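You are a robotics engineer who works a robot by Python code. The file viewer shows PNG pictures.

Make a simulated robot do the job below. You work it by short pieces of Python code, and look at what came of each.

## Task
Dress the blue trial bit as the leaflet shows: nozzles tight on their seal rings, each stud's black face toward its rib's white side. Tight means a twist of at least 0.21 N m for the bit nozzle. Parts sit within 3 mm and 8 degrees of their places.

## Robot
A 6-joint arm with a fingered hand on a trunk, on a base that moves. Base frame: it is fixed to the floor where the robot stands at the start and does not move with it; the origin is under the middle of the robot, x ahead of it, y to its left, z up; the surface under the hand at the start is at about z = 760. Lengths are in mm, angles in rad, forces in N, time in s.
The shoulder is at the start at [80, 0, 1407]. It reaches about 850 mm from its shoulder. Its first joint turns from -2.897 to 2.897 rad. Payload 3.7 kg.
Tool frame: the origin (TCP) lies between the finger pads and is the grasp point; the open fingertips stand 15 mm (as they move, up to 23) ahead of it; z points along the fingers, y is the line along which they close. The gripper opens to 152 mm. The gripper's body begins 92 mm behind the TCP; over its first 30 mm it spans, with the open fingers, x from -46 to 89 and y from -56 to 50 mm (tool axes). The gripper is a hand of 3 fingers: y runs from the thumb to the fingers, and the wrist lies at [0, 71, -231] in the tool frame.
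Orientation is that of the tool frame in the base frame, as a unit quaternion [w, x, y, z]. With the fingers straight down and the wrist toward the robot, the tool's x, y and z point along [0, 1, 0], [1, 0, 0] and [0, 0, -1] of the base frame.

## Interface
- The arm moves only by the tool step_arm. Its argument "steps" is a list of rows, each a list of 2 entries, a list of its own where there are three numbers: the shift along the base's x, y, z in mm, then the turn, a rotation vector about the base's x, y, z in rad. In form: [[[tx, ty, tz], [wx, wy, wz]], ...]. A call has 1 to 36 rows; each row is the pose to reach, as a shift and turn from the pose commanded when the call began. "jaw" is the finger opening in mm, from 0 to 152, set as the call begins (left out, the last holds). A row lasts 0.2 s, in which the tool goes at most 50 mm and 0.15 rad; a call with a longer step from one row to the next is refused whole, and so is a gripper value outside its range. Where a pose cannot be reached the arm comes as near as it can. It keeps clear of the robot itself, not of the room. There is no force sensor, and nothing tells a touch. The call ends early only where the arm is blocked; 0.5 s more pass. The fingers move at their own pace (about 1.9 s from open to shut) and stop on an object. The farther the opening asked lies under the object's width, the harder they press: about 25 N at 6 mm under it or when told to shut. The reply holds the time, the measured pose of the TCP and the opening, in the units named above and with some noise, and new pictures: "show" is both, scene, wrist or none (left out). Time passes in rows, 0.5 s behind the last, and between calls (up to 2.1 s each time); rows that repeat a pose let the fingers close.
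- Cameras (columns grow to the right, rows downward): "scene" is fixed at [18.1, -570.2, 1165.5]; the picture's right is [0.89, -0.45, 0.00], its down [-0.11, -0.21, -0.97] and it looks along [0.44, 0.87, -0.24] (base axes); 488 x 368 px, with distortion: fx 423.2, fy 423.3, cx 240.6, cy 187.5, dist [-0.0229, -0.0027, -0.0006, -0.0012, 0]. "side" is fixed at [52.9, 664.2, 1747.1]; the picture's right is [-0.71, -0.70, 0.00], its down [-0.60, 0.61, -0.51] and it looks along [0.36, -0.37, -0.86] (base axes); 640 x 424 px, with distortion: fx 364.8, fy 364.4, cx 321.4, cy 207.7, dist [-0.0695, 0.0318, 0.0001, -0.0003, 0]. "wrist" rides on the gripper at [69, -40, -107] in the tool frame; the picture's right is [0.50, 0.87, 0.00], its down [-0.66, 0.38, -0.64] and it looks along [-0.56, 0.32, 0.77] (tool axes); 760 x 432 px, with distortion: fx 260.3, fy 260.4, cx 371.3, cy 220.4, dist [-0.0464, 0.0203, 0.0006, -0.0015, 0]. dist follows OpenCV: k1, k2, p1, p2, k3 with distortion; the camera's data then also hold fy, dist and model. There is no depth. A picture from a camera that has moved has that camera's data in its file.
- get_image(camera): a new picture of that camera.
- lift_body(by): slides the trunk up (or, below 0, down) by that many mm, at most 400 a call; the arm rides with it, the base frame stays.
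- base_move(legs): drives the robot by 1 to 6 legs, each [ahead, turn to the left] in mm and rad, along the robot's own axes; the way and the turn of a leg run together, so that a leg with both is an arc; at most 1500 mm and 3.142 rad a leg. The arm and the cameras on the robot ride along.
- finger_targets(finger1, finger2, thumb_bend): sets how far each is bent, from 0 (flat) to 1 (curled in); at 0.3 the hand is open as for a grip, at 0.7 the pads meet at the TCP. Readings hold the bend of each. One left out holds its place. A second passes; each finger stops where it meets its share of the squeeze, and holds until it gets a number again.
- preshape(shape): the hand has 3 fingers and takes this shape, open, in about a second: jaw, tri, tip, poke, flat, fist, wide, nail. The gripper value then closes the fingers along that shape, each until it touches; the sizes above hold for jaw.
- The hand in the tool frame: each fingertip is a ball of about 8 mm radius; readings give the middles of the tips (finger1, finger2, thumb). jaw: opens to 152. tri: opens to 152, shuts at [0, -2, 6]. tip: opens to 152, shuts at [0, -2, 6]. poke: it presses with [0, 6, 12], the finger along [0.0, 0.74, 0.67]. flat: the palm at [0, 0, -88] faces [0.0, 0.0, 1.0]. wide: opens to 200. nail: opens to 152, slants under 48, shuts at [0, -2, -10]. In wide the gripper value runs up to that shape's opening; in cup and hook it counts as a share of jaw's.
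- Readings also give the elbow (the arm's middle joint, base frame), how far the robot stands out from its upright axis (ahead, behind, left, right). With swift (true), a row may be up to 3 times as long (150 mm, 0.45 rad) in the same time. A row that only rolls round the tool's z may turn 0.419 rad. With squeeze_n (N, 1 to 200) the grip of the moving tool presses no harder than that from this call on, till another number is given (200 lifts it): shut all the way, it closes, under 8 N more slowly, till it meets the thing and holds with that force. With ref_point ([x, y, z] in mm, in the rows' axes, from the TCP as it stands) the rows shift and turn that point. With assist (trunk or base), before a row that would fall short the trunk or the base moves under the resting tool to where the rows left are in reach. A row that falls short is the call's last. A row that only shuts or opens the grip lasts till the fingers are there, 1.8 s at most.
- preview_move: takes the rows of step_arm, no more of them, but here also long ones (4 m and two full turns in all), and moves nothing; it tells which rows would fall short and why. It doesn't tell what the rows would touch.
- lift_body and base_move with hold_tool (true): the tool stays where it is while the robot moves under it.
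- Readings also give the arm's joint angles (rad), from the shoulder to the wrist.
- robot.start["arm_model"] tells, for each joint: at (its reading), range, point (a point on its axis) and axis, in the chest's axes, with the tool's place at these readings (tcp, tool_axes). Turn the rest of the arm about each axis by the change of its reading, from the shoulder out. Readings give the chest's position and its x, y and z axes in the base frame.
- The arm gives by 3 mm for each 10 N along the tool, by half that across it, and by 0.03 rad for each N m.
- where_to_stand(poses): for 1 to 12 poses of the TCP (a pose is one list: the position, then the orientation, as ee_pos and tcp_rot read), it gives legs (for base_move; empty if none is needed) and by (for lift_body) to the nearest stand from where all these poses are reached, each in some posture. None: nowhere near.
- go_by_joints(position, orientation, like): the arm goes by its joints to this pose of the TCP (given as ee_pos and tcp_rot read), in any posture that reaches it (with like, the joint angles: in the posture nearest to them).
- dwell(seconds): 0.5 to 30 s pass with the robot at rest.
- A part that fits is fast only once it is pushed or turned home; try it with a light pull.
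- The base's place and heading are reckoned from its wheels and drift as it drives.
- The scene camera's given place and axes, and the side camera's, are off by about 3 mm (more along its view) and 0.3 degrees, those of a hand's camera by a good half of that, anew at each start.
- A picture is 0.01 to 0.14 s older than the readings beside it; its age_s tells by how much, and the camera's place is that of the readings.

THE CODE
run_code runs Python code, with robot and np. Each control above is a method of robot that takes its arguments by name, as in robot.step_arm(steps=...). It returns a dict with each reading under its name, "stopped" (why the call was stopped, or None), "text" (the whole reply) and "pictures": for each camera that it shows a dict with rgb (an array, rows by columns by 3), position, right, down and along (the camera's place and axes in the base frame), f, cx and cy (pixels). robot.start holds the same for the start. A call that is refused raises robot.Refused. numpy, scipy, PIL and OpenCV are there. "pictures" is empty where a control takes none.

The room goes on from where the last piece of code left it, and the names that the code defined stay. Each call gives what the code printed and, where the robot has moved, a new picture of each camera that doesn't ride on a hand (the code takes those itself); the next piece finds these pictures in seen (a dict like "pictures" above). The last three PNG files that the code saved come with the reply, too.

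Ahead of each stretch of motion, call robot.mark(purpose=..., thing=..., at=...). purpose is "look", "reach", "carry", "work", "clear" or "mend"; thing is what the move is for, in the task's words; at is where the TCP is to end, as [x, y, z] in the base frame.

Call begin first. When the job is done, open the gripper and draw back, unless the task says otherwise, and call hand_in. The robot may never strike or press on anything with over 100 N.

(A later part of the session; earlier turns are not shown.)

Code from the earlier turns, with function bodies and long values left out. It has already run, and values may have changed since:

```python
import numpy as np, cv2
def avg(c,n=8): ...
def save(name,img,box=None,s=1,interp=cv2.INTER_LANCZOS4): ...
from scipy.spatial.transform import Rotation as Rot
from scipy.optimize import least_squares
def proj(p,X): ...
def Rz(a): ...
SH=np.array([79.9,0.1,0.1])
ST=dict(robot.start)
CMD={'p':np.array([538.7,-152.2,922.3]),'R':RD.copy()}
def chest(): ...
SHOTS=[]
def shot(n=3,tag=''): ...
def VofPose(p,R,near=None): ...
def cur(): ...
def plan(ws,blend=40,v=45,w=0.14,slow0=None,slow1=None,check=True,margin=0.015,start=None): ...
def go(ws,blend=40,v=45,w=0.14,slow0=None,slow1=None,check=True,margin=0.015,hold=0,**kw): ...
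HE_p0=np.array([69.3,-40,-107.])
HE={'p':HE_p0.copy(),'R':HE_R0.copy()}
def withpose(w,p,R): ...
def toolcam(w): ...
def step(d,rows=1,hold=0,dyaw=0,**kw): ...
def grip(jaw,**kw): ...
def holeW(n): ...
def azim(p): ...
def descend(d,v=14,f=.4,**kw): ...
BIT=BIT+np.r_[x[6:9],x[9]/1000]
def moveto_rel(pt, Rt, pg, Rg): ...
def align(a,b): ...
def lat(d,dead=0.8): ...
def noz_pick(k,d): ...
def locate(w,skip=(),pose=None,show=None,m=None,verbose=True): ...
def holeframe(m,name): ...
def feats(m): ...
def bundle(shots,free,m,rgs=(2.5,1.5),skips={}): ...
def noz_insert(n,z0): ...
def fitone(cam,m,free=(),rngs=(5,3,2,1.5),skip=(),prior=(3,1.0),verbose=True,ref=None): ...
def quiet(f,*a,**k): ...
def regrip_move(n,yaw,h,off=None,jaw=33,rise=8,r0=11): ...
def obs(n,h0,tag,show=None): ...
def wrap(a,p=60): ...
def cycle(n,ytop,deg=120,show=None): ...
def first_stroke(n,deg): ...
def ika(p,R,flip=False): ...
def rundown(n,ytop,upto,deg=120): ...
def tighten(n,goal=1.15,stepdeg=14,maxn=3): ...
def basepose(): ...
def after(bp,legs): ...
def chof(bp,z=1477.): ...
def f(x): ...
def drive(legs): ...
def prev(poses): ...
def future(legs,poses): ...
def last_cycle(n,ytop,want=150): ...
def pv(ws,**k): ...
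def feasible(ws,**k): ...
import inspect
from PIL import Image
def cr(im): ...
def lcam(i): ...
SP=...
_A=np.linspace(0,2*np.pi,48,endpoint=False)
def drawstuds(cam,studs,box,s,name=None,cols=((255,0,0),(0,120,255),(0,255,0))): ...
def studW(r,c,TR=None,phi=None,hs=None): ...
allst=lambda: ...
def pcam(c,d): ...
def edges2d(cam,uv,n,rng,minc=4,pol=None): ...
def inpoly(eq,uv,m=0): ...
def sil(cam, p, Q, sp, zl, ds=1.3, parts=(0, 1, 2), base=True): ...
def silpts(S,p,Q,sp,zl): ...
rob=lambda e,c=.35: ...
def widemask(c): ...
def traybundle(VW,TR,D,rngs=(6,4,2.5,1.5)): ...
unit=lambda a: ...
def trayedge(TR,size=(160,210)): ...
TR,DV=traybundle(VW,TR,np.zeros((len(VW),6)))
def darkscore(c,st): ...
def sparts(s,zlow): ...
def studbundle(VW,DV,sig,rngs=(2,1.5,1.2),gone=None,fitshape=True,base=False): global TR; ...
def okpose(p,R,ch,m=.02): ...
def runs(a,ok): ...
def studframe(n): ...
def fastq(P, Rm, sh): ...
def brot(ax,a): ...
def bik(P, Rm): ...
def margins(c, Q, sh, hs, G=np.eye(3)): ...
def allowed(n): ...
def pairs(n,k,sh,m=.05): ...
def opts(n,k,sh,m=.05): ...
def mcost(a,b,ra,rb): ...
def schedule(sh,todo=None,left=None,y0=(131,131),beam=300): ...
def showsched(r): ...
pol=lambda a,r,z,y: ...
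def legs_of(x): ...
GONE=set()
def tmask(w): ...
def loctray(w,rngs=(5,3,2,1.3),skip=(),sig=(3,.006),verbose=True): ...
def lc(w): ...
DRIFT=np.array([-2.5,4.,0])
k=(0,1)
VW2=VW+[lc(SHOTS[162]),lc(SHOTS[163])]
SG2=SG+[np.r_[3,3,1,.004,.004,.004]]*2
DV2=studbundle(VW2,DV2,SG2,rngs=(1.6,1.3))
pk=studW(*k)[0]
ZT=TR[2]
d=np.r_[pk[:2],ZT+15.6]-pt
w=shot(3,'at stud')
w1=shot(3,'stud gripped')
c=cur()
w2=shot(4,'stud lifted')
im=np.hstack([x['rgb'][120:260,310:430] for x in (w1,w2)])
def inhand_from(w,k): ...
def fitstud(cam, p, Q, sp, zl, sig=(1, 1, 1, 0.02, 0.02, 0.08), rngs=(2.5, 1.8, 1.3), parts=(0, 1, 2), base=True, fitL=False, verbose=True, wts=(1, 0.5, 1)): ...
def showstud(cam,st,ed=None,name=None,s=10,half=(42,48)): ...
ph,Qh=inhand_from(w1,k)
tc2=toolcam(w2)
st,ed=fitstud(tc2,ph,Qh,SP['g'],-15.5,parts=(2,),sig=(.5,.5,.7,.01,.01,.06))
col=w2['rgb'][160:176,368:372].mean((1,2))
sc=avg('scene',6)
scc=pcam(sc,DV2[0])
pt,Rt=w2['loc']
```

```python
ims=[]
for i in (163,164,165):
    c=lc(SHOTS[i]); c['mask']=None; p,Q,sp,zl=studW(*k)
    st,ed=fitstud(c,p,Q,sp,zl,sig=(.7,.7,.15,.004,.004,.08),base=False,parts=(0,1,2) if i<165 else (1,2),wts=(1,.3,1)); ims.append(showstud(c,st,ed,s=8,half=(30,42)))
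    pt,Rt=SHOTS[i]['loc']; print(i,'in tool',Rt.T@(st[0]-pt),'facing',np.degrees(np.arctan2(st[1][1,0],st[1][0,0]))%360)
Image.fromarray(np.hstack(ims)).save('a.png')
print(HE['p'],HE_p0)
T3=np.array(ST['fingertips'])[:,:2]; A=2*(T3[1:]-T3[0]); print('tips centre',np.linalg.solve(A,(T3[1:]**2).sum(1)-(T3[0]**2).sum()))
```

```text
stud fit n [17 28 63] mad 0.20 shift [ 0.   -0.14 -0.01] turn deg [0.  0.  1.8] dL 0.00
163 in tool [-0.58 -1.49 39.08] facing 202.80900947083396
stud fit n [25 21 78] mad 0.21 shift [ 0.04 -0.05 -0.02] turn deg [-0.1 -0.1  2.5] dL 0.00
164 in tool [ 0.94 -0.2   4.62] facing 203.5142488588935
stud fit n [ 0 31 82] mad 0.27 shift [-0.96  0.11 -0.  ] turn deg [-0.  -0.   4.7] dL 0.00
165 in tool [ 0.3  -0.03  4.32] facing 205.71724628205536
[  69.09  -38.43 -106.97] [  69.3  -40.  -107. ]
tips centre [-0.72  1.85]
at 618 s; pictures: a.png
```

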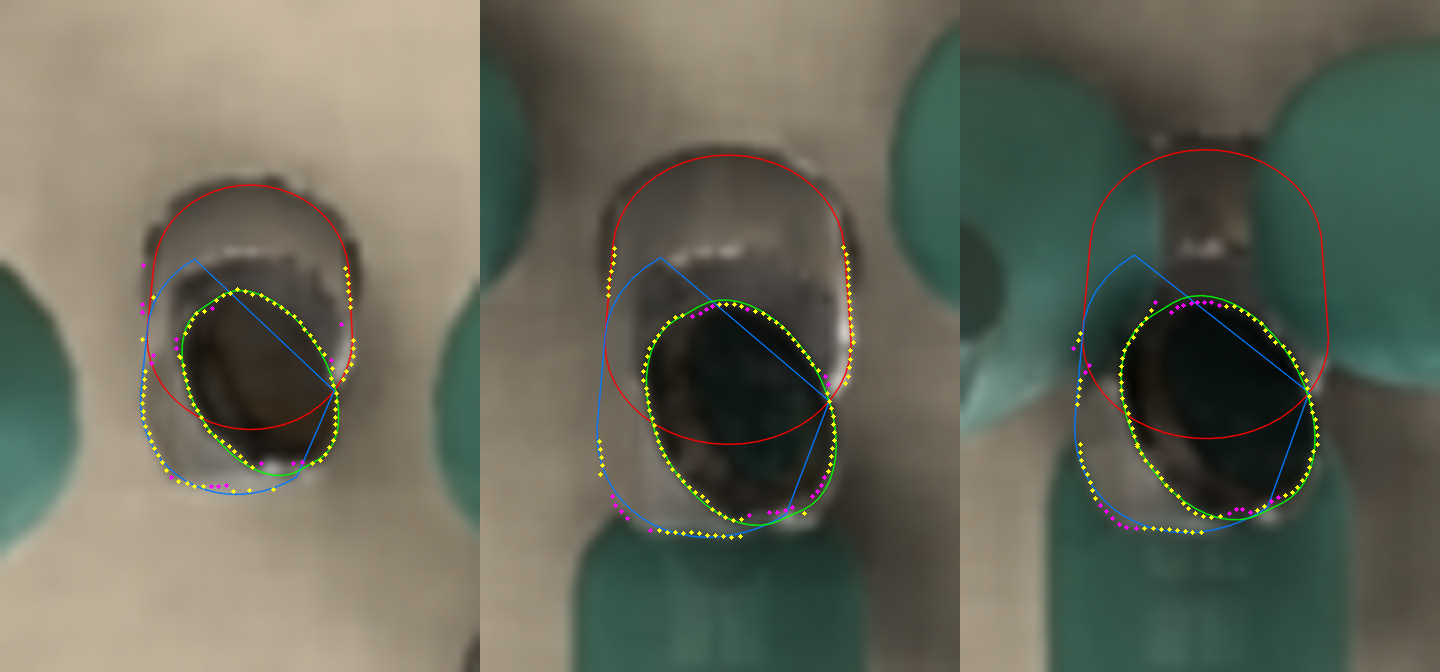

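```python
def sparts(s,zlow):
    R=s['R']; c=np.c_[np.cos(_A),np.sin(_A),0*_A]
    sh=np.r_[c*R,c*R+[0,0,zlow]]
    def arc(x0,z,sl=0):
        a0=np.arccos(np.clip(x0/R,-1,1)); a=np.linspace(a0,2*np.pi-a0,24); return np.c_[R*np.cos(a),R*np.sin(a),z+sl*(R*np.cos(a)-x0)]
    hd=np.r_[arc(s['xb'],0),arc(s['xt'],s['H'],s['sl']),[[s['xa'],0,s['za']],[s['xq'],s['yq'],s['zq']],[s['xq'],-s['yq'],s['zq']]]]
    n=np.array([np.cos(s['be']),0,np.sin(s['be'])]); up=np.array([-n[2],0,n[0]]); cc=np.array([s['xc'],0,s['zc']])
    e=np.cos(_A)[:,None]*[0,1,0]+np.sin(_A)[:,None]*up
    return sh,hd,np.r_[cc+(s['rd']-s['ch'])*e,cc+s['rd']*e-n*s['ch'],cc+s['rd']*e-n*s['t']]
for kk,f in (('g',1),('o',1.19)): SP[kk].update(ch=.4,xa=-7.6*f,za=11*f,xq=-2.5*f,yq=6.5*f,zq=11*f,H=8*f,sl=-.05,t=SP[kk]['t']+.1)
SK=['R','H','xb','xt','sl','rd','t','xc','zc','be','hs','ch','xa','za','xq','yq','zq']; SS=np.array([.1,2,1,1.5,.3,1,1,2,2,.15,1,.3,.5,2,1.5,1.5,2])
src=inspect.getsource(studbundle).replace('x[16+11*i:27+11*i]','x[16+NK*i:16+NK+NK*i]').replace('x[38:]','x[16+2*NK:]').replace('x[16:27]','x[16:16+NK]').replace('x[27:38]','x[16+NK:16+2*NK]')
NK=len(SK); exec(src)
VW3=VW2+[lc(SHOTS[164])]; SG3=SG2+[SG2[-1]]; DV3=np.r_[DV2,np.zeros((1,6))]
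DV3=studbundle(VW3,DV3,SG3,rngs=(1.6,1.4,1.2))
drawstuds(pcam(VW3[-1],DV3[-1]),allst(),(90,0,440,280),4.4,'a.png');
```

```text
[558.47 -25.3  776.01   0.25  50.    50.  ] mad 0.17789216902161842 7132
[[ 2.2  8.1 -0.1 -0.  -1.4  0.8]
 [ 2.5  4.1 -0.9  5.  -1.8  4.1]
 [-0.7  0.7  0.4 -2.7  1.7 -2.4]
 [-0.  -0.3  0.   0.1  0.4  0.6]
 [ 0.1 -0.3 -0.   0.3  0.6  0.8]
 [ 0.2 -0.4 -0.2  0.2 -0.1  0.1]
 [ 0.1 -0.3 -0.1 -0.4  0.2 -0.1]
 [-0.2  0.   0.1  0.2 -0.6 -0.1]
 [ 0.  -0.1 -0.   0.9 -0.8  0.5]
 [ 0.   0.  -0.1  0.1 -0.7  0.2]]
g {'R': 8.0, 'H': 9.09, 'xb': 2.22, 'xt': -0.37, 'sl': -0.07, 'rd': 7.14, 't': 2.57, 'xc': 2.91, 'zc': 8.71, 'be': 0.3, 'hs': 10.95, 'ch': 0.7, 'xa': -8.19, 'za': 11.26, 'xq': -2.4, 'yq': 6.62, 'zq': 10.74}
o {'R': 9.43, 'H': 9.97, 'xb': 1.82, 'xt': -1.84, 'sl': -0.18, 'rd': 8.81, 't': 1.92, 'xc': 2.53, 'zc': 9.62, 'be': 0.29, 'hs': 11.21, 'ch': 0.55, 'xa': -9.5, 'za': 12.99, 'xq': -2.7, 'yq': 7.51, 'zq': 12.42}
[[194.2 202.5 218.6 158.8]
 [217.8 160.8 173.8 193.9]
 [174.7 192.3 201.7 218.5]]
at 618 s; pictures: a.png
```

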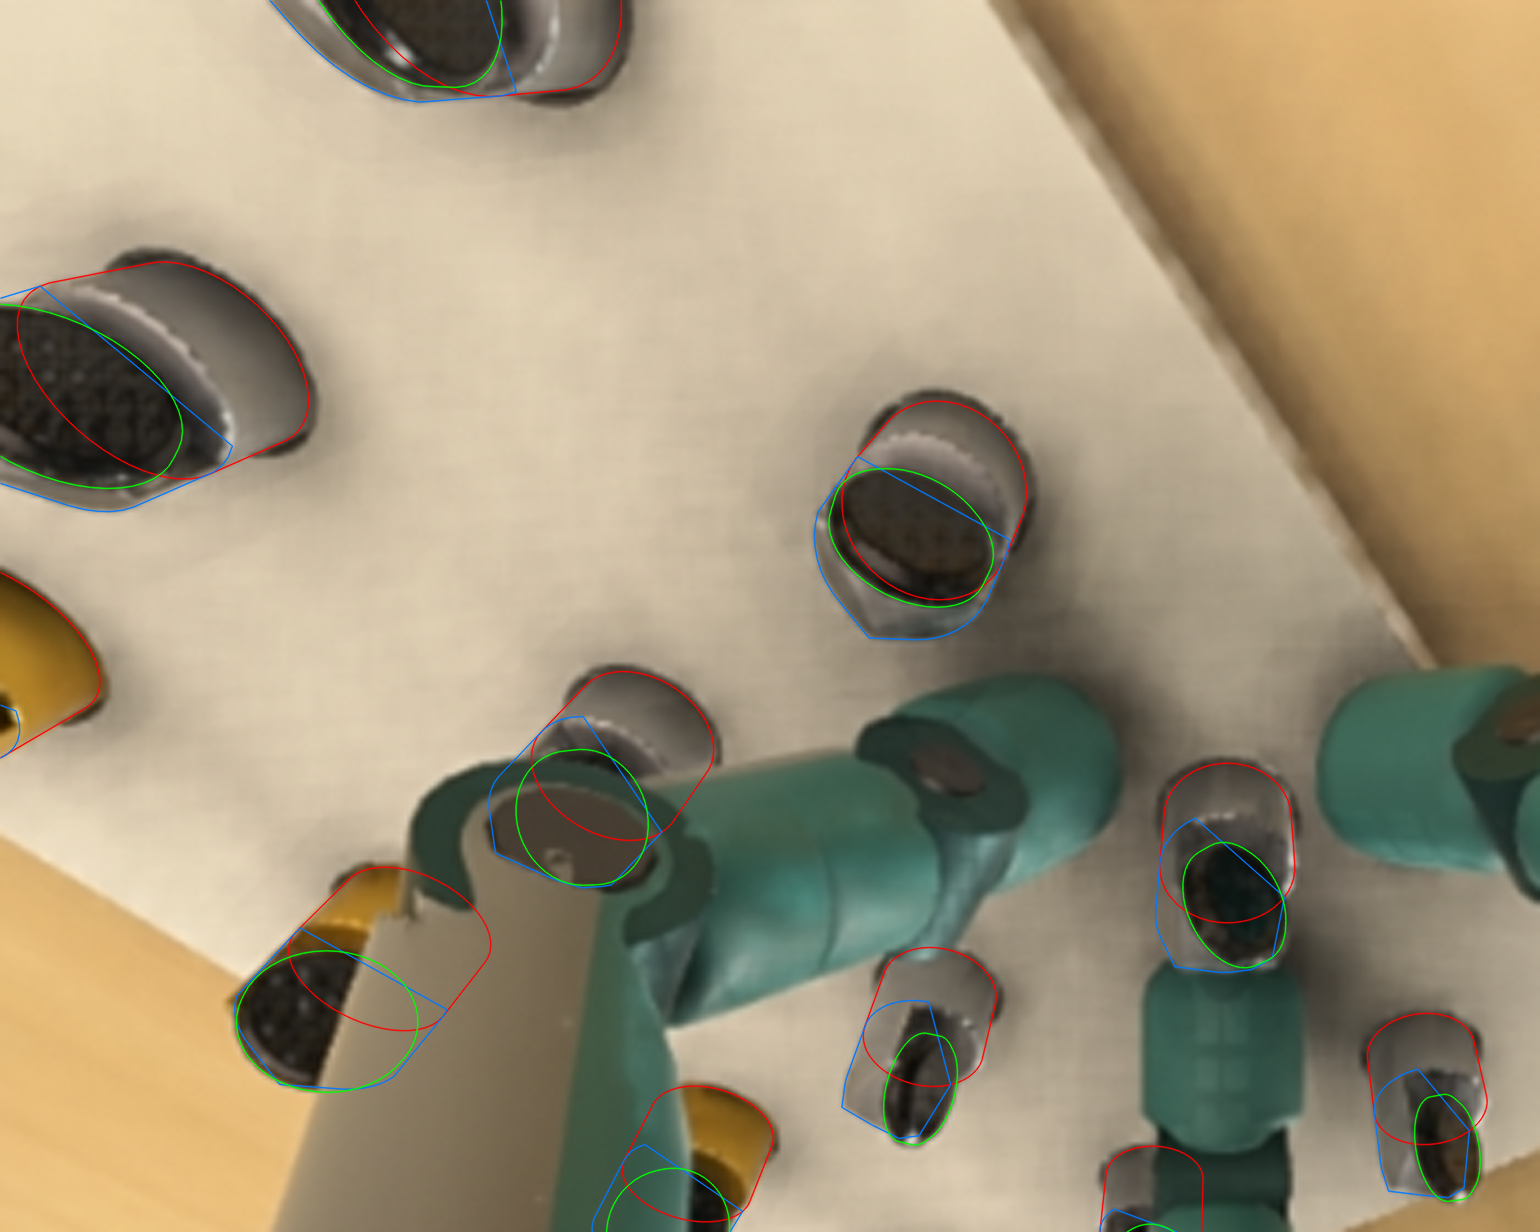

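```python
LS={'g':17.,'o':17.}
def tealpx(w):
    if 'teal' not in w:
        I=cv2.GaussianBlur(w['rgb'],(0,0),0.6).astype(np.float32); R,G,Bc=I[...,0],I[...,1],I[...,2]; w['teal']=(G>R*1.2+5)&(G>Bc*0.9)&(G>38)
    return w['teal']
def fitstud(cam,p,Q,sp,zl,sig=(1,1,1,.02,.02,.08),rngs=(2.5,1.8,1.3),parts=(0,1,2),base=True,fitL=False,verbose=True,wts=(1,.7,1),x0=None):
    sg=np.r_[sig,3 if fitL else 1e-6]; x=np.zeros(7) if x0 is None else np.array(x0,float); tl=tealpx(cam); cam=dict(cam,mask=None); cam.pop('spl',None)
    mk=lambda x:(p+Q@x[:3],Q@Rot.from_rotvec(x[3:6]).as_matrix(),sp,zl-x[6])
    for rg in rngs:
        S=sil(cam,*mk(x),base=base,ds=1.,parts=parts); ok,pt=edges2d(cam,proj(cam,silpts(S,*mk(x))),S[3],rg,pol=(S[4]==2)*1.)
        at=lambda u:tl[np.clip(np.round(u[:,1]).astype(int),0,431),np.clip(np.round(u[:,0]).astype(int),0,759)]
        ok&=~(at(pt-1.6*S[3])&(S[4]<2))&~((at(pt+1.6*S[3])|at(pt+2.6*S[3]))&(S[4]==0))
        S=[a[ok] for a in S]; pt=pt[ok]; E=lambda y:((proj(cam,silpts(S,*mk(y*sg)))-pt)*S[3]).sum(1); wt=np.array(wts)[S[4]]
        r=least_squares(lambda y:np.r_[rob(E(y),.45)*wt,y*.7],x/sg); x=r.x*sg
    e=E(r.x)
    if verbose: print('stud fit n',np.bincount(S[4],minlength=3),'mad %.2f'%np.median(np.abs(e)),'shift',x[:3],'turn deg',np.degrees(x[3:6]).round(1),'dL %.2f'%x[6] if fitL else '')
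    return mk(x),(pt,e)
def tiltdeg(Q): return np.degrees([-Q[1,2],Q[0,2]]).round(1)
def heldfit(w,ph,Qh,kind,name=None,sig=(.8,.8,.25,.03,.03,.06)):
    tc=toolcam(w); st,ed=fitstud(tc,ph,Qh,SP[kind],-LS[kind],sig=sig,wts=(1.6,.7,1))
    bot=st[0]+st[1]@[0,0,-LS[kind]]; print('  held: shoulder',st[0],'bottom',bot,'axis',st[1][:,2].round(3),'psi %.1f'%(np.degrees(np.arctan2(-st[1][1,0],st[1][0,0]))))
    im=showstud(tc,st,ed,name,s=8,half=(34,44)); return st[0],st[1],im
ph,Qh=inhand_from(w1,k); print(ph)
ph,Qh,_=heldfit(w2,ph,Qh,'g','a.png')
def placepose(n,ph,Qh,hbot,kind):
    # tool pose that puts the held stud's lower end hbot over the mouth of hole n, square and facing right
    c,Q=studframe(n); Rg=Q@Qh.T; return c+Q[:,2]*(hbot+LS[kind])-Rg@ph,Rg
pg,Rg=placepose('i1',ph,Qh,6,'g'); print(VofPose(pg,Rg,170))
```

```text
[1.1  0.41 4.11]
stud fit n [24 31 77] mad 0.24 shift [-0.61  0.19  0.  ] turn deg [ 0.7 -1.8  2.2] 
  held: shoulder [0.57 0.04 4.11] bottom [ 1.12 -0.01 21.1 ] axis [-0.03  0.   -1.  ] psi -14.8
[477.26 287.44 977.08 164.04   0.03  -0.01]
at 618 s; pictures: a.png
```

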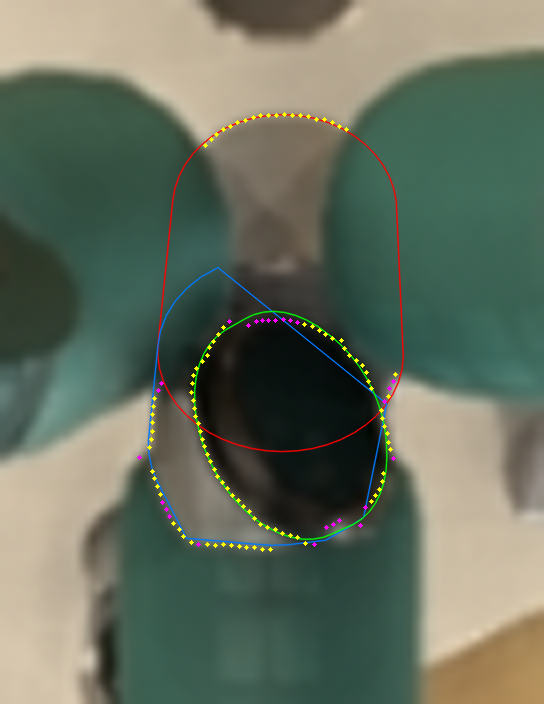

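```python
def handpts(rt=14,held=True):
    P=[]
    for a in (30,150,270):
        e=np.array([np.cos(np.radians(a)),np.sin(np.radians(a)),0])
        P+=[(e*rt+[0,0,6],9),(e*(rt+14)+[0,0,-7],12),(e*(rt+30)+[0,0,-22],13),(e*(rt+42)+[0,0,-36],14),(e*(rt+40)+[0,0,-70],14)]
    P+=[(np.array([69,-40,-107.]),35),(np.array([0,0,-120.]),60)]
    if held: P+=[(np.array([0,0,16.]),10)]
    return np.array([p for p,r in P]),np.array([r for p,r in P])
def cyl_d(X,c,r,top): 
    a=np.hypot(X[:,0]-c[0],X[:,1]-c[1])-r; b=X[:,2]-top; return np.where((a>0)&(b>0),np.hypot(a,b),np.maximum(a,b))
def clearance(poses,held=True,rt=14):
    P,r=handpts(rt,held); out=[]
    for p,R in poses:
        X=p+DRIFT+P@R.T; L=(X-TR[:3])@Rz(TR[3]); dt=np.linalg.norm(np.maximum(np.c_[np.abs(L[:,0])-60,np.abs(L[:,1])-85,L[:,2]-29],0),axis=1)
        out.append((min((cyl_d(X,BIT,75,967)-r).min(),(cyl_d(X,BIT,115,960)-r).min()),(dt-r).min()))
    return np.array(out)
def polar(p): return azim(p)
def route(a,b,up_a,up_b,zc=1004,tilt=0.,n=3,ybias=None):
    # a,b: V poses at the tray end and the bit end (either order); up_*: the straight stretch at each end
    A=a+np.r_[up_a,0,0,0]; B=b+np.r_[up_b,0,0,0]; sh=(chest()[0]+chest()[1]@SH)[:2]; ws=[A]
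    lo,hi=(A,B) if A[2]<B[2] else (B,A); mids=[]
    dvec=hi[:2]-lo[:2]; 
    # where the straight way comes within 165 mm of the bit's axis
    ss=np.linspace(0,1,101); sn=ss[np.argmax(np.linalg.norm(lo[:2]+ss[:,None]*dvec-BIT[:2],axis=1)<160)]
    for s,zf,yf in ((sn*.3,.62,.33),(sn,1.,.72)):
        m=lo+(hi-lo)*s; m[2]=lo[2]+(max(zc,hi[2])-lo[2])*zf; m[3]=lo[3]+(hi[3]-lo[3])*(yf if ybias is None else yf**ybias); m[4:]=lo[4:]+(hi[4:]-lo[4:])*yf**3
        if tilt:
            e=unit(m[:2]-sh); m[4:]+=tilt*np.array([e[1],-e[0]])
        mids.append(m)
    return [A]+(mids if A[2]<B[2] else mids[::-1])+[B,b]
n='i1'; b=VofPose(pg-DRIFT,Rg,165); ws=route(cur(),b,[0,0,1],[0,0,26])[1:]; print(np.round(ws,2))
poses,_=plan(ws,blend=[70,70,18],slow1=(22,14)); print(len(poses),clearance(poses).round().T,prev(poses))
```

```text
[[ 503.79   20.73  941.54  140.9     0.     -0.  ]
 [ 495.49  111.51 1004.    154.37    0.01   -0.  ]
 [ 479.76  283.44 1003.08  164.04    0.03   -0.01]
 [ 479.76  283.44  977.08  164.04    0.03   -0.01]]
13 [[ 99.  88.  70.  49.  41.  32.  16.  11.  10.  10.   5.  -7. -16.]
 [ 22.  48.  83. 117. 146. 173. 198. 223. 250. 274. 284. 280. 274.]] every row is in reach
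at 618 s; pictures: scene, side
```

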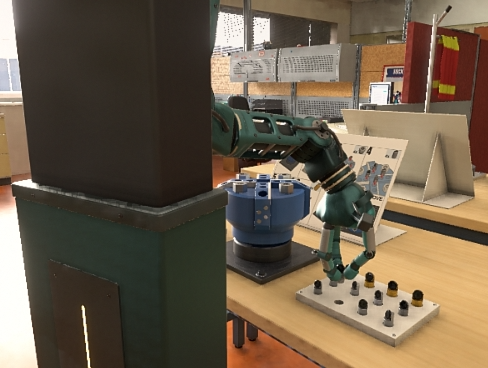

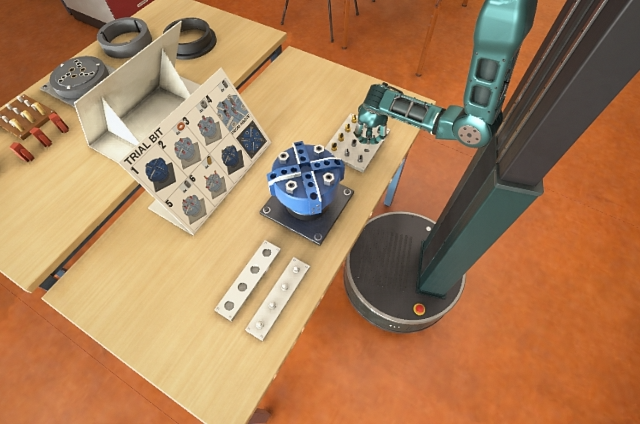

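```python
go(ws,blend=[70,70,18],slow1=(22,14))
w=shot(3,'stud over '+n); pt,Rt=locate(w,skip=(n,),show='b.png')
ph,Qh,_=heldfit(w,ph,Qh,'g','a.png',sig=(.4,.4,.2,.015,.015,.04))
def studrel(n,pt,Rt,ph,Qh,kind):
    c,Q=studframe(n); bot=Q.T@(pt+Rt@(ph+Qh@[0,0,-LS[kind]])-c); Qr=Q.T@Rt@Qh; rv=np.degrees(Rot.from_matrix(Qr).as_rotvec())
    print('  stud end in hole frame',bot,'tilt',rv[:2].round(1),'facing off %.1f'%rv[2],'tcp h %.1f'%((pt-c)@Q[:,2])); return bot,rv
studrel(n,pt,Rt,ph,Qh,'g');
```

```text
t 620.5 p [479.1 282.6 978.7] yaw 164.1 z [0.009, 0.034, -0.999] d [-0.66 -0.84  1.62] w 12.5 q [-0.611, 0.068, 0.0, 1.904, -0.698, -1.765, -1.913] stop None chest [211.9, -31.6, 1477.3]
shot 167 stud over i1
fit n 244 mad 0.076 inl 0.97 vs readings [-3.14  6.42 -0.4 ] [-0.3  0.5 -4.2]
stud fit n [24 32 74] mad 0.26 shift [-0.04  0.21  0.04] turn deg [ 0.3 -0.4  0.6] 
  held: shoulder [ 0.58 -0.17  4.07] bottom [ 1.28 -0.28 21.05] axis [-0.04  0.01 -1.  ] psi -14.1
  stud end in hole frame [-0.96 -2.74  7.47] tilt [ 0.3 -0.3] facing off 0.4 tcp h 28.6
at 621 s; pictures: scene, side, b.png, a.png
```

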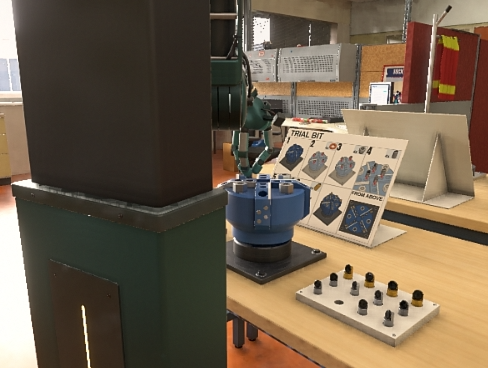

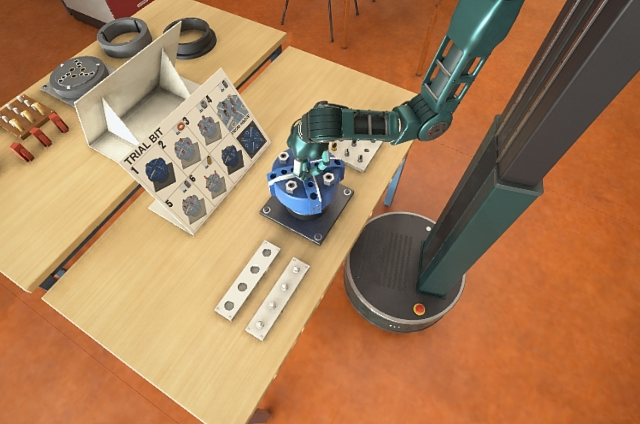

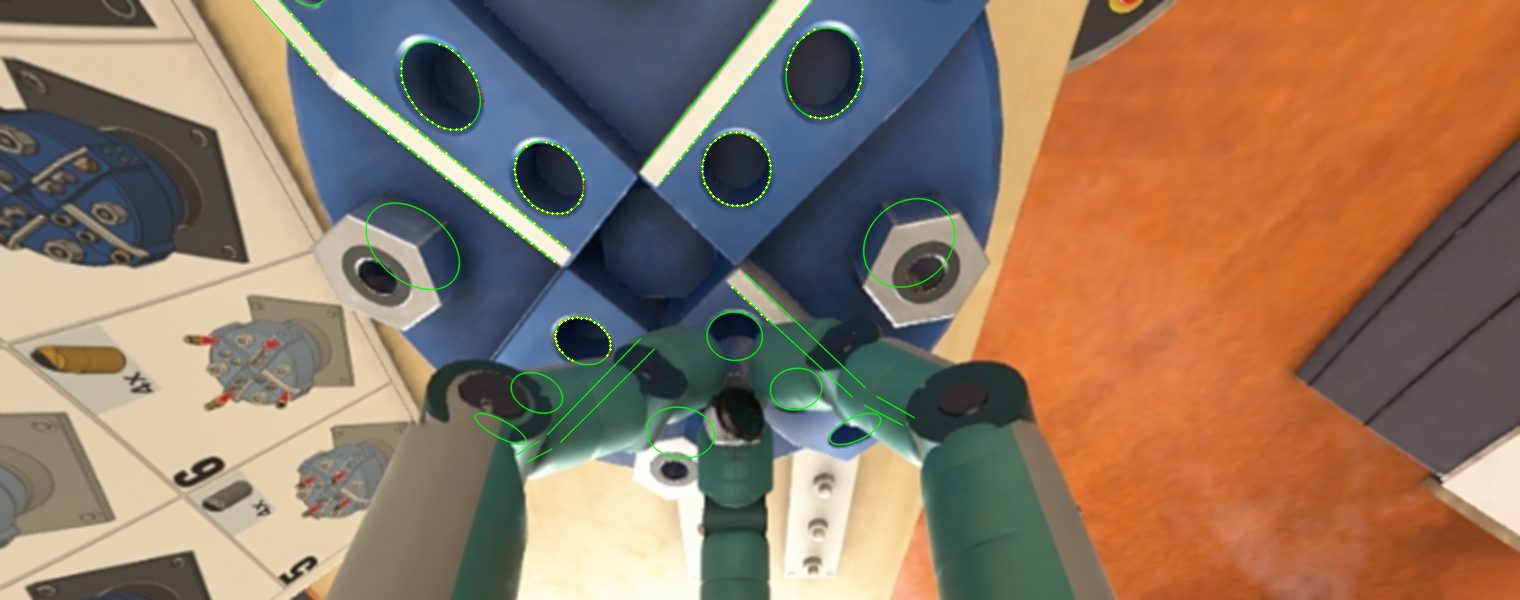

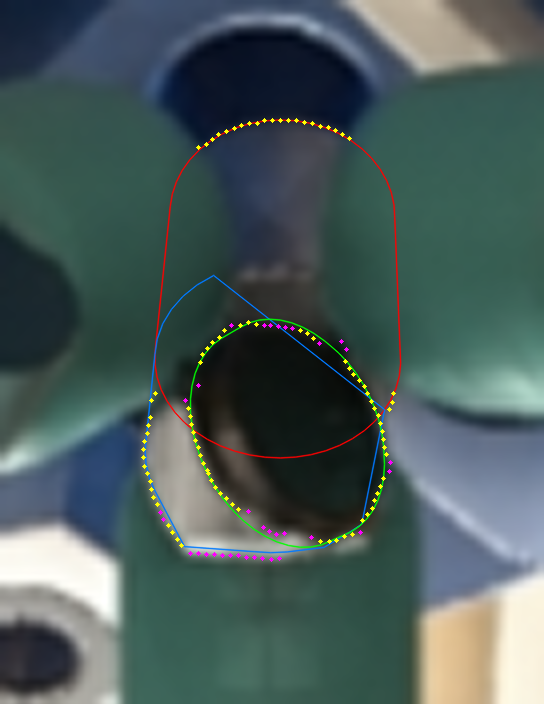

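```python
def goto_place(n,pt,Rt,ph,Qh,kind,hbot,v=8,f=.4,dead=.6,rot=True):
    pg,Rg=placepose(n,ph,Qh,hbot,kind); c,Q=studframe(n); z=Q[:,2]
    if not rot: Rg=Rt; pg=c+z*hbot-Rt@(ph+Qh@[0,0,-LS[kind]])
    d=pg-pt; ax=z*(d@z); la=d-ax; la*=max(.5,1-dead/max(np.linalg.norm(la),1e-6))
    e=moveto_rel(pt,Rt,pt+la+ax,Rg); m=e.copy(); m[:3]-=ax*(1-f)
    return go([m,e],blend=3,v=v)
goto_place(n,pt,Rt,ph,Qh,'g',1.6)
w=shot(3,'stud mouth '+n); pt,Rt=locate(w,skip=(n,)); studrel(n,pt,Rt,ph,Qh,'g'); showstud(toolcam(w),(ph,Qh,SP['g'],-17),None,'a.png',s=8,half=(34,50));
```

```text
t 621.4 p [480.1 280.7 972.5] yaw 164.1 z [-0.002, 0.039, -0.999] d [-1.22 -0.84  1.29] w 12.7 q [-0.597, 0.059, 0.0, 1.894, -0.682, -1.742, -1.908] stop None chest [212.0, -31.6, 1477.3]
shot 168 stud mouth i1
fit n 253 mad 0.094 inl 0.97 vs readings [-2.45  5.28 -0.66] [-1.3 -0.4 -4. ]
  stud end in hole frame [ 0.32 -0.31  0.97] tilt [-0.2 -0.3] facing off 0.4 tcp h 22.1
at 621 s; pictures: scene, side, a.png
```

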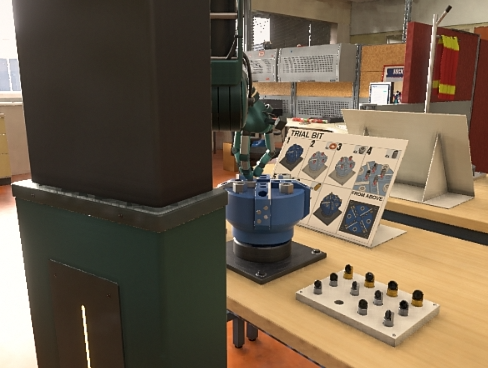

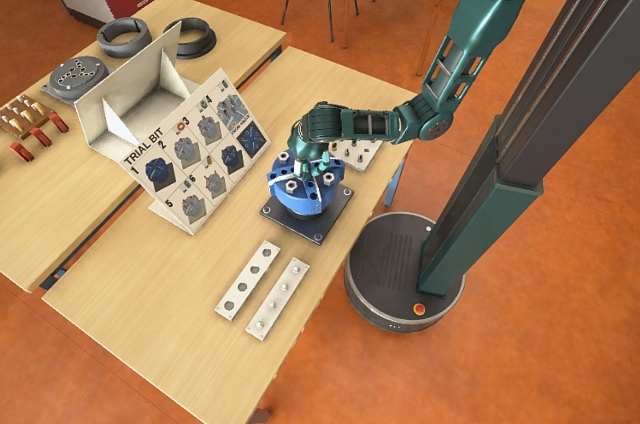

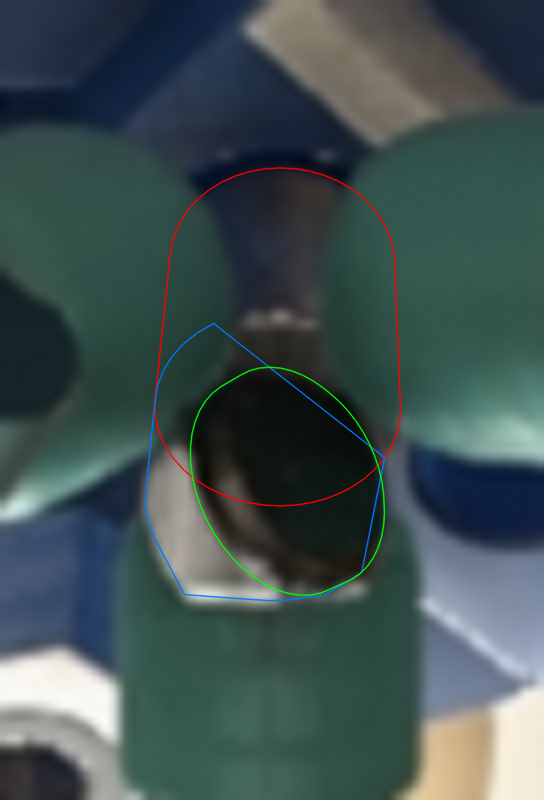

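```python
goto_place(n,pt,Rt,ph,Qh,'g',-6.3,v=4,rot=False)
w=shot(3,'stud in '+n); pt,Rt=locate(w,skip=(n,)); studrel(n,pt,Rt,ph,Qh,'g')
def studworld(w,n,kind,h0,name=None,sigz=5,rngs=(3,2,1.3),f0=0.):
    # a stud standing in hole n: shoulder height over the mouth and facing error
    cam=withpose(w,*w['loc']); c,Q=studframe(n); best=None
    for h in np.atleast_1d(h0):
        try: st,ed=fitstud(cam,c+Q[:,2]*h,Q@Rz(np.radians(f0)),SP[kind],-max(h,.3),sig=(.2,.2,sigz,.012,.012,.12),base=False,parts=(1,2),rngs=rngs,verbose=False)
        except Exception as ex: continue
        sc=np.exp(-(ed[1]/.5)**2).sum()
        if best is None or sc>best[0]: best=(sc,st,ed)
    sc,st,ed=best; rel=Q.T@(st[0]-c); rv=np.degrees(Rot.from_matrix(Q.T@st[1]).as_rotvec())
    print('  %s: shoulder %.2f over the mouth, side'%(n,rel[2]),rel[:2],'facing off %.1f'%rv[2],'tilt',rv[:2].round(1),'score %.0f/%d'%(sc,len(ed[1])))
    im=showstud(cam,st,ed,name,s=8,half=(34,44)); return rel[2],rv[2],im
studworld(w,n,'g',[10.5],'a.png');
```

```text
t 622.5 p [481.4 281.4 964.5] yaw 164.1 z [-0.002, 0.039, -0.999] d [-0.13 -0.19  0.56] w 12.8 q [-0.593, 0.056, 0.0, 1.864, -0.679, -1.716, -1.89] stop None chest [211.8, -32.0, 1477.3]
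shot 169 stud in i1
fit n 245 mad 0.099 inl 0.96 vs readings [-3.16  4.7   0.13] [-1.9 -0.5 -4.1]
  stud end in hole frame [-0.12  0.7  -7.13] tilt [-0.2 -0.3] facing off 0.4 tcp h 14.0
  i1: shoulder 9.47 over the mouth, side [-0.37  0.42] facing off 2.5 tilt [-0.8 -0. ] score 59/114
at 622 s; pictures: scene, side, a.png
```

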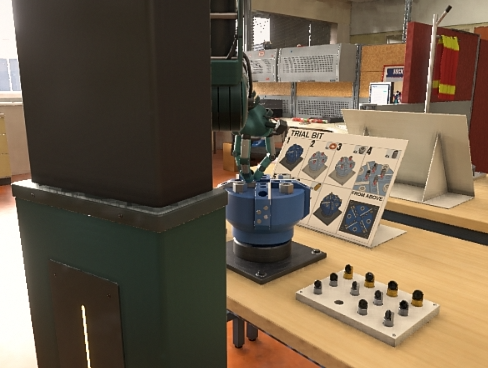

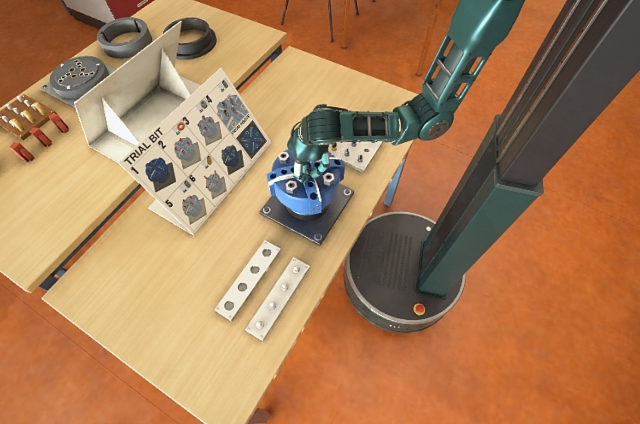

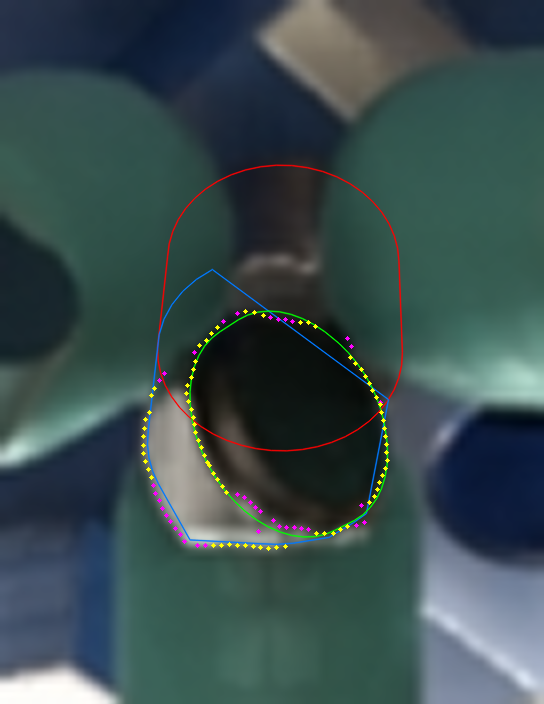

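```python
grip(24)
w=shot(3,'stud let go '+n); pt,Rt=locate(w,skip=(n,)); studworld(w,n,'g',[1,4,7,10],'a.png');
```

```text
t 623.6 p [481.3 283.  964.7] yaw 164.1 z [-0.0, 0.04, -0.999] d [-0.23  1.41  0.76] w 24.1 q [-0.593, 0.058, 0.0, 1.862, -0.679, -1.712, -1.888] stop None chest [211.9, -31.7, 1477.3]
tips [[15.5, 7.7, 5.2], [-17.6, 10.2, 4.5], [0.2, -17.9, 6.6]] [0.65, 0.65, 0.64]
shot 170 stud let go i1
fit n 272 mad 0.097 inl 0.97 vs readings [-3.25  4.63 -0.3 ] [-0.3  0.  -4.7]
  i1: shoulder 3.22 over the mouth, side [-0.04  0.13] facing off -2.0 tilt [-0.2  0.3] score 79/108
at 624 s; pictures: scene, side, a.png
```

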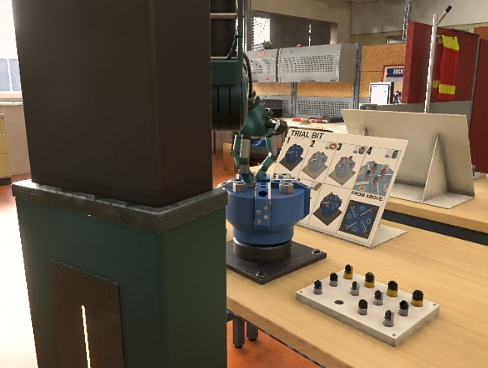

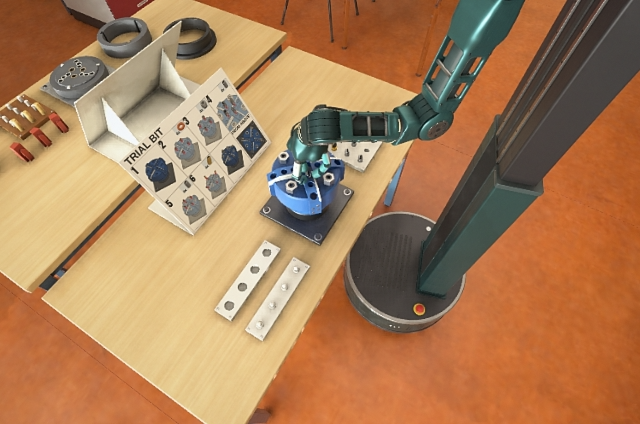

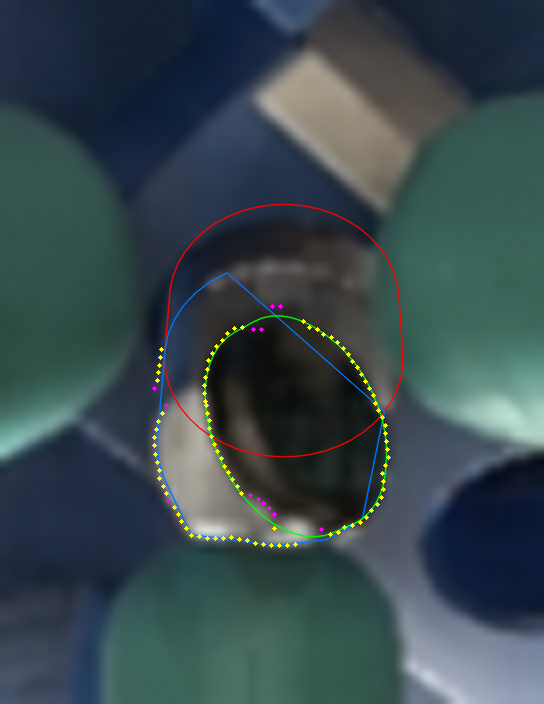

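```python
robot.mark(purpose='work',thing='first grey stud',at=[float(x) for x in (holeW(n)[0]+[0,0,27]).round()])
c_,Q_=studframe(n); Rg=align(Rt[:,2],-Q_[:,2])@Rt; pg=c_+Q_@[-.4,0,34.5]
e=moveto_rel(pt,Rt,pt+lat(pg-pt,.4),Rg); go([e],v=12)
grip(0,squeeze_n=25)
w=shot(3,'tips over '+n); pt,Rt=locate(w,skip=(n,)); print(Q_.T@(pt-c_))
save('a.png',w['rgb'],(310,130,430,260),7)
```

```text
t 624.9 p [480.2 281.9 986.5] yaw 163.7 z [-0.001, 0.004, -1.0] d [-0.5   1.07  1.67] w 25.0 q [-0.607, 0.091, 0.0, 1.902, -0.71, -1.803, -1.948] stop None chest [212.0, -31.6, 1477.3]
t 626.6 p [480.2 281.8 986.4] yaw 163.7 z [-0.001, 0.004, -1.0] d [-0.5   0.97  1.57] w 0.1 q [-0.607, 0.091, 0.0, 1.902, -0.709, -1.803, -1.948] stop None chest [212.0, -31.7, 1477.3]
tips [[5.5, 3.5, 5.7], [-5.9, 2.8, 5.7], [-0.2, -6.3, 6.1]] [0.71, 0.71, 0.7]
shot 171 tips over i1
fit n 275 mad 0.089 inl 0.96 vs readings [-3.19  5.56 -0.6 ] [ 0.1  0.2 -3.3]
[-0.75 -0.49 35.08]
at 627 s; pictures: scene, side, a.png
```

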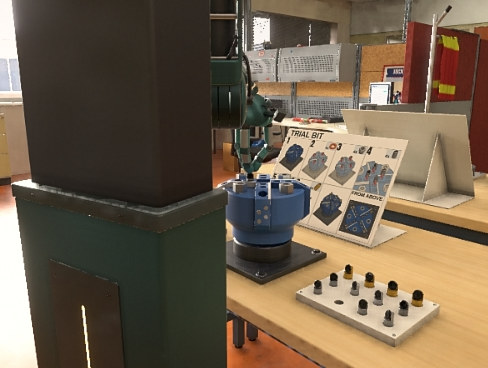

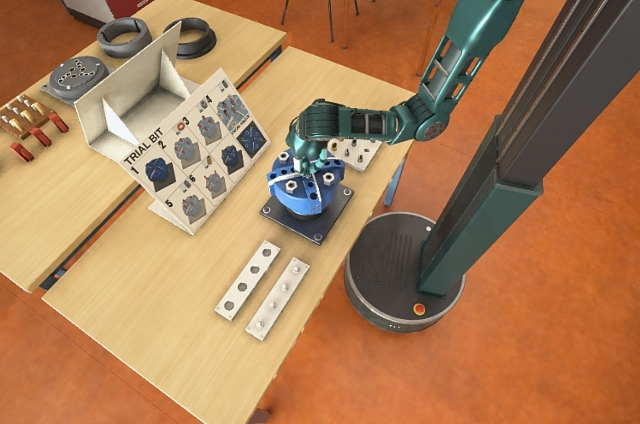

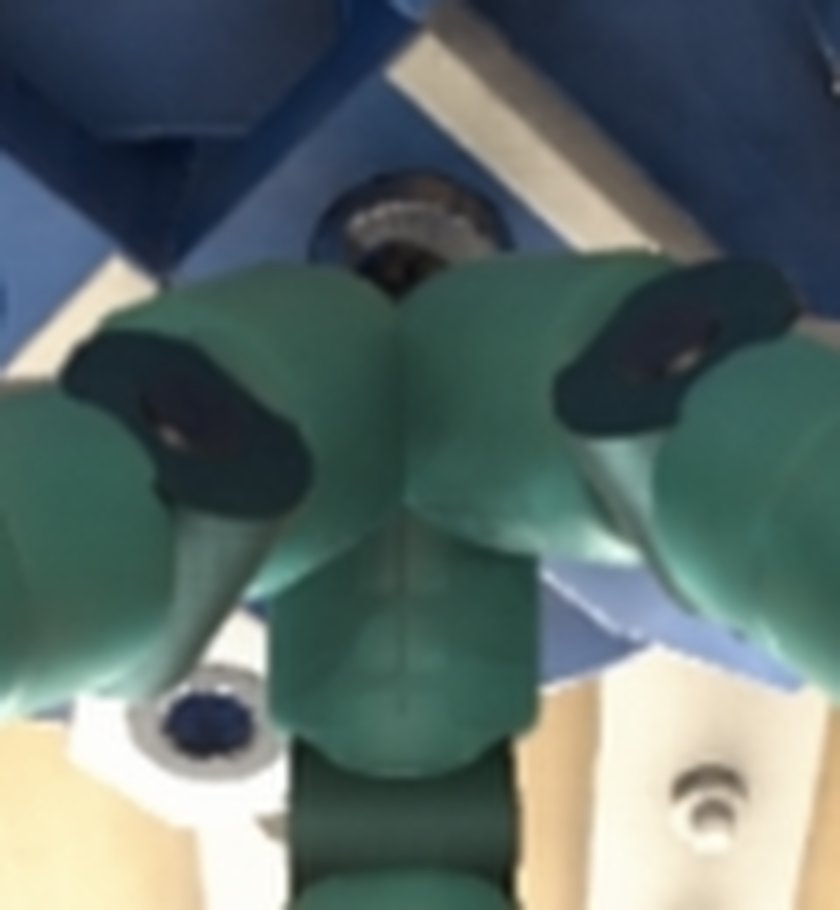

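```python
h0=(pt-c_)@Q_[:,2]; cmd0=CMD['p'].copy()
step([0,0,-12],rows=4)
w=shot(3,'pressing '+n); pt,Rt=locate(w,skip=(n,)); rel=Q_.T@(pt-c_); print(rel,'held back %.1f mm'%(rel[2]-(h0-12)),ST['fingertips'],Rt[:,2])
save('a.png',w['rgb'],(310,130,430,260),7)
```

```text
t 627.8 p [480.2 282.9 979.4] yaw 163.9 z [0.002, 0.011, -1.0] d [-0.5   2.07  6.57] w 0.1 q [-0.606, 0.087, 0.0, 1.88, -0.703, -1.775, -1.929] stop None chest [210.2, -32.4, 1477.1]
shot 172 pressing i1
fit n 277 mad 0.091 inl 0.96 vs readings [-3.15  5.74 -0.43] [ 0.4 -0.1 -4.2]
[-1.7  -0.78 28.98] held back 5.9 mm [[5.5, 3.5, 5.7], [-5.9, 2.8, 5.7], [0.1, -6.6, 6.0]] [ 0.    0.01 -1.  ]
at 628 s; pictures: scene, side, a.png
```

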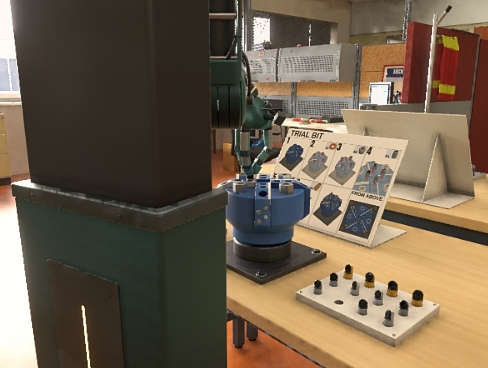

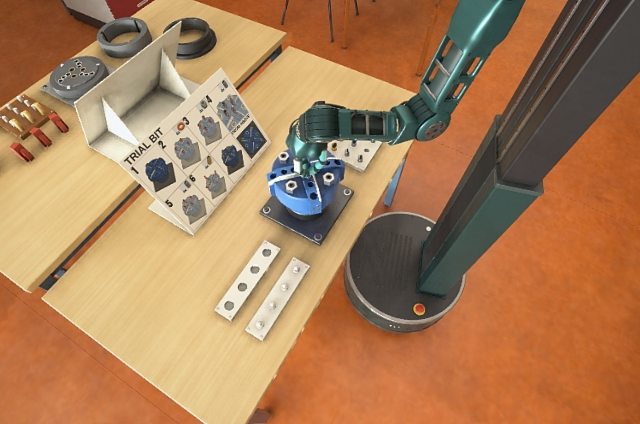

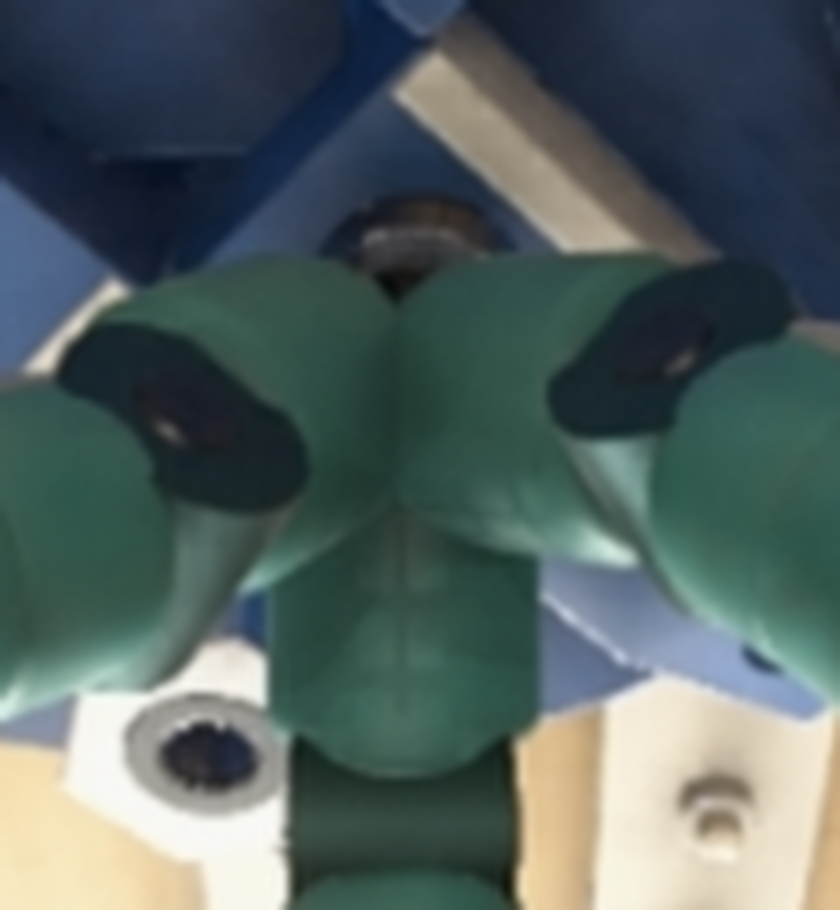

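```python
def circpts(c,Q,r,h,n=90): a=np.linspace(0,2*np.pi,n); return c+np.c_[r*np.cos(a),r*np.sin(a),h+0*a]@Q.T
def overlay(cam,curves,center,half=(28,28),s=12,gain=1.):
    u=proj(cam,center); x0,y0=int(u[0]-half[0]),int(u[1]-half[1]); x0=max(x0,0); y0=max(y0,0)
    im=cv2.resize(cam['rgb'][y0:y0+2*half[1],x0:x0+2*half[0]],None,fx=s,fy=s,interpolation=cv2.INTER_CUBIC); im=np.clip(255*(im/255.)**(1/gain),0,255).astype(np.uint8).copy()
    for X,col in curves:
        for q in (proj(cam,X)-[x0,y0]+.5)*s-.5: cv2.circle(im,(int(round(q[0])),int(round(q[1]))),1,col,-1)
    return im
ims=[]
cam=withpose(SHOTS[167],*SHOTS[167]['loc'])
for nn in ('i2','m2','m3'):
    c,Q=studframe(nn); ims.append(overlay(cam,[(circpts(c,Q,8.15,-14,50),(255,0,0)),(circpts(c,Q,8.15,-16,50),(0,255,0)),(circpts(c,Q,8.15,-18,50),(255,255,0))],c,half=(27,27),s=10,gain=2))
Image.fromarray(np.hstack(ims)).save('a.png')
ims=[]
for i in (170,171,172):
    cam=withpose(SHOTS[i],*SHOTS[i]['loc']); ims.append(overlay(cam,[(circpts(c_,Q_,8.,1,40),(255,0,0)),(circpts(c_,Q_,8.,3.2,40),(0,255,0)),(circpts(c_,Q_,9.2,0,40),(0,200,255))],c_,half=(22,22),s=12,gain=1.6))
Image.fromarray(np.hstack(ims)).save('b.png')
```

```text
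at 628 s; pictures: a.png, b.png
```

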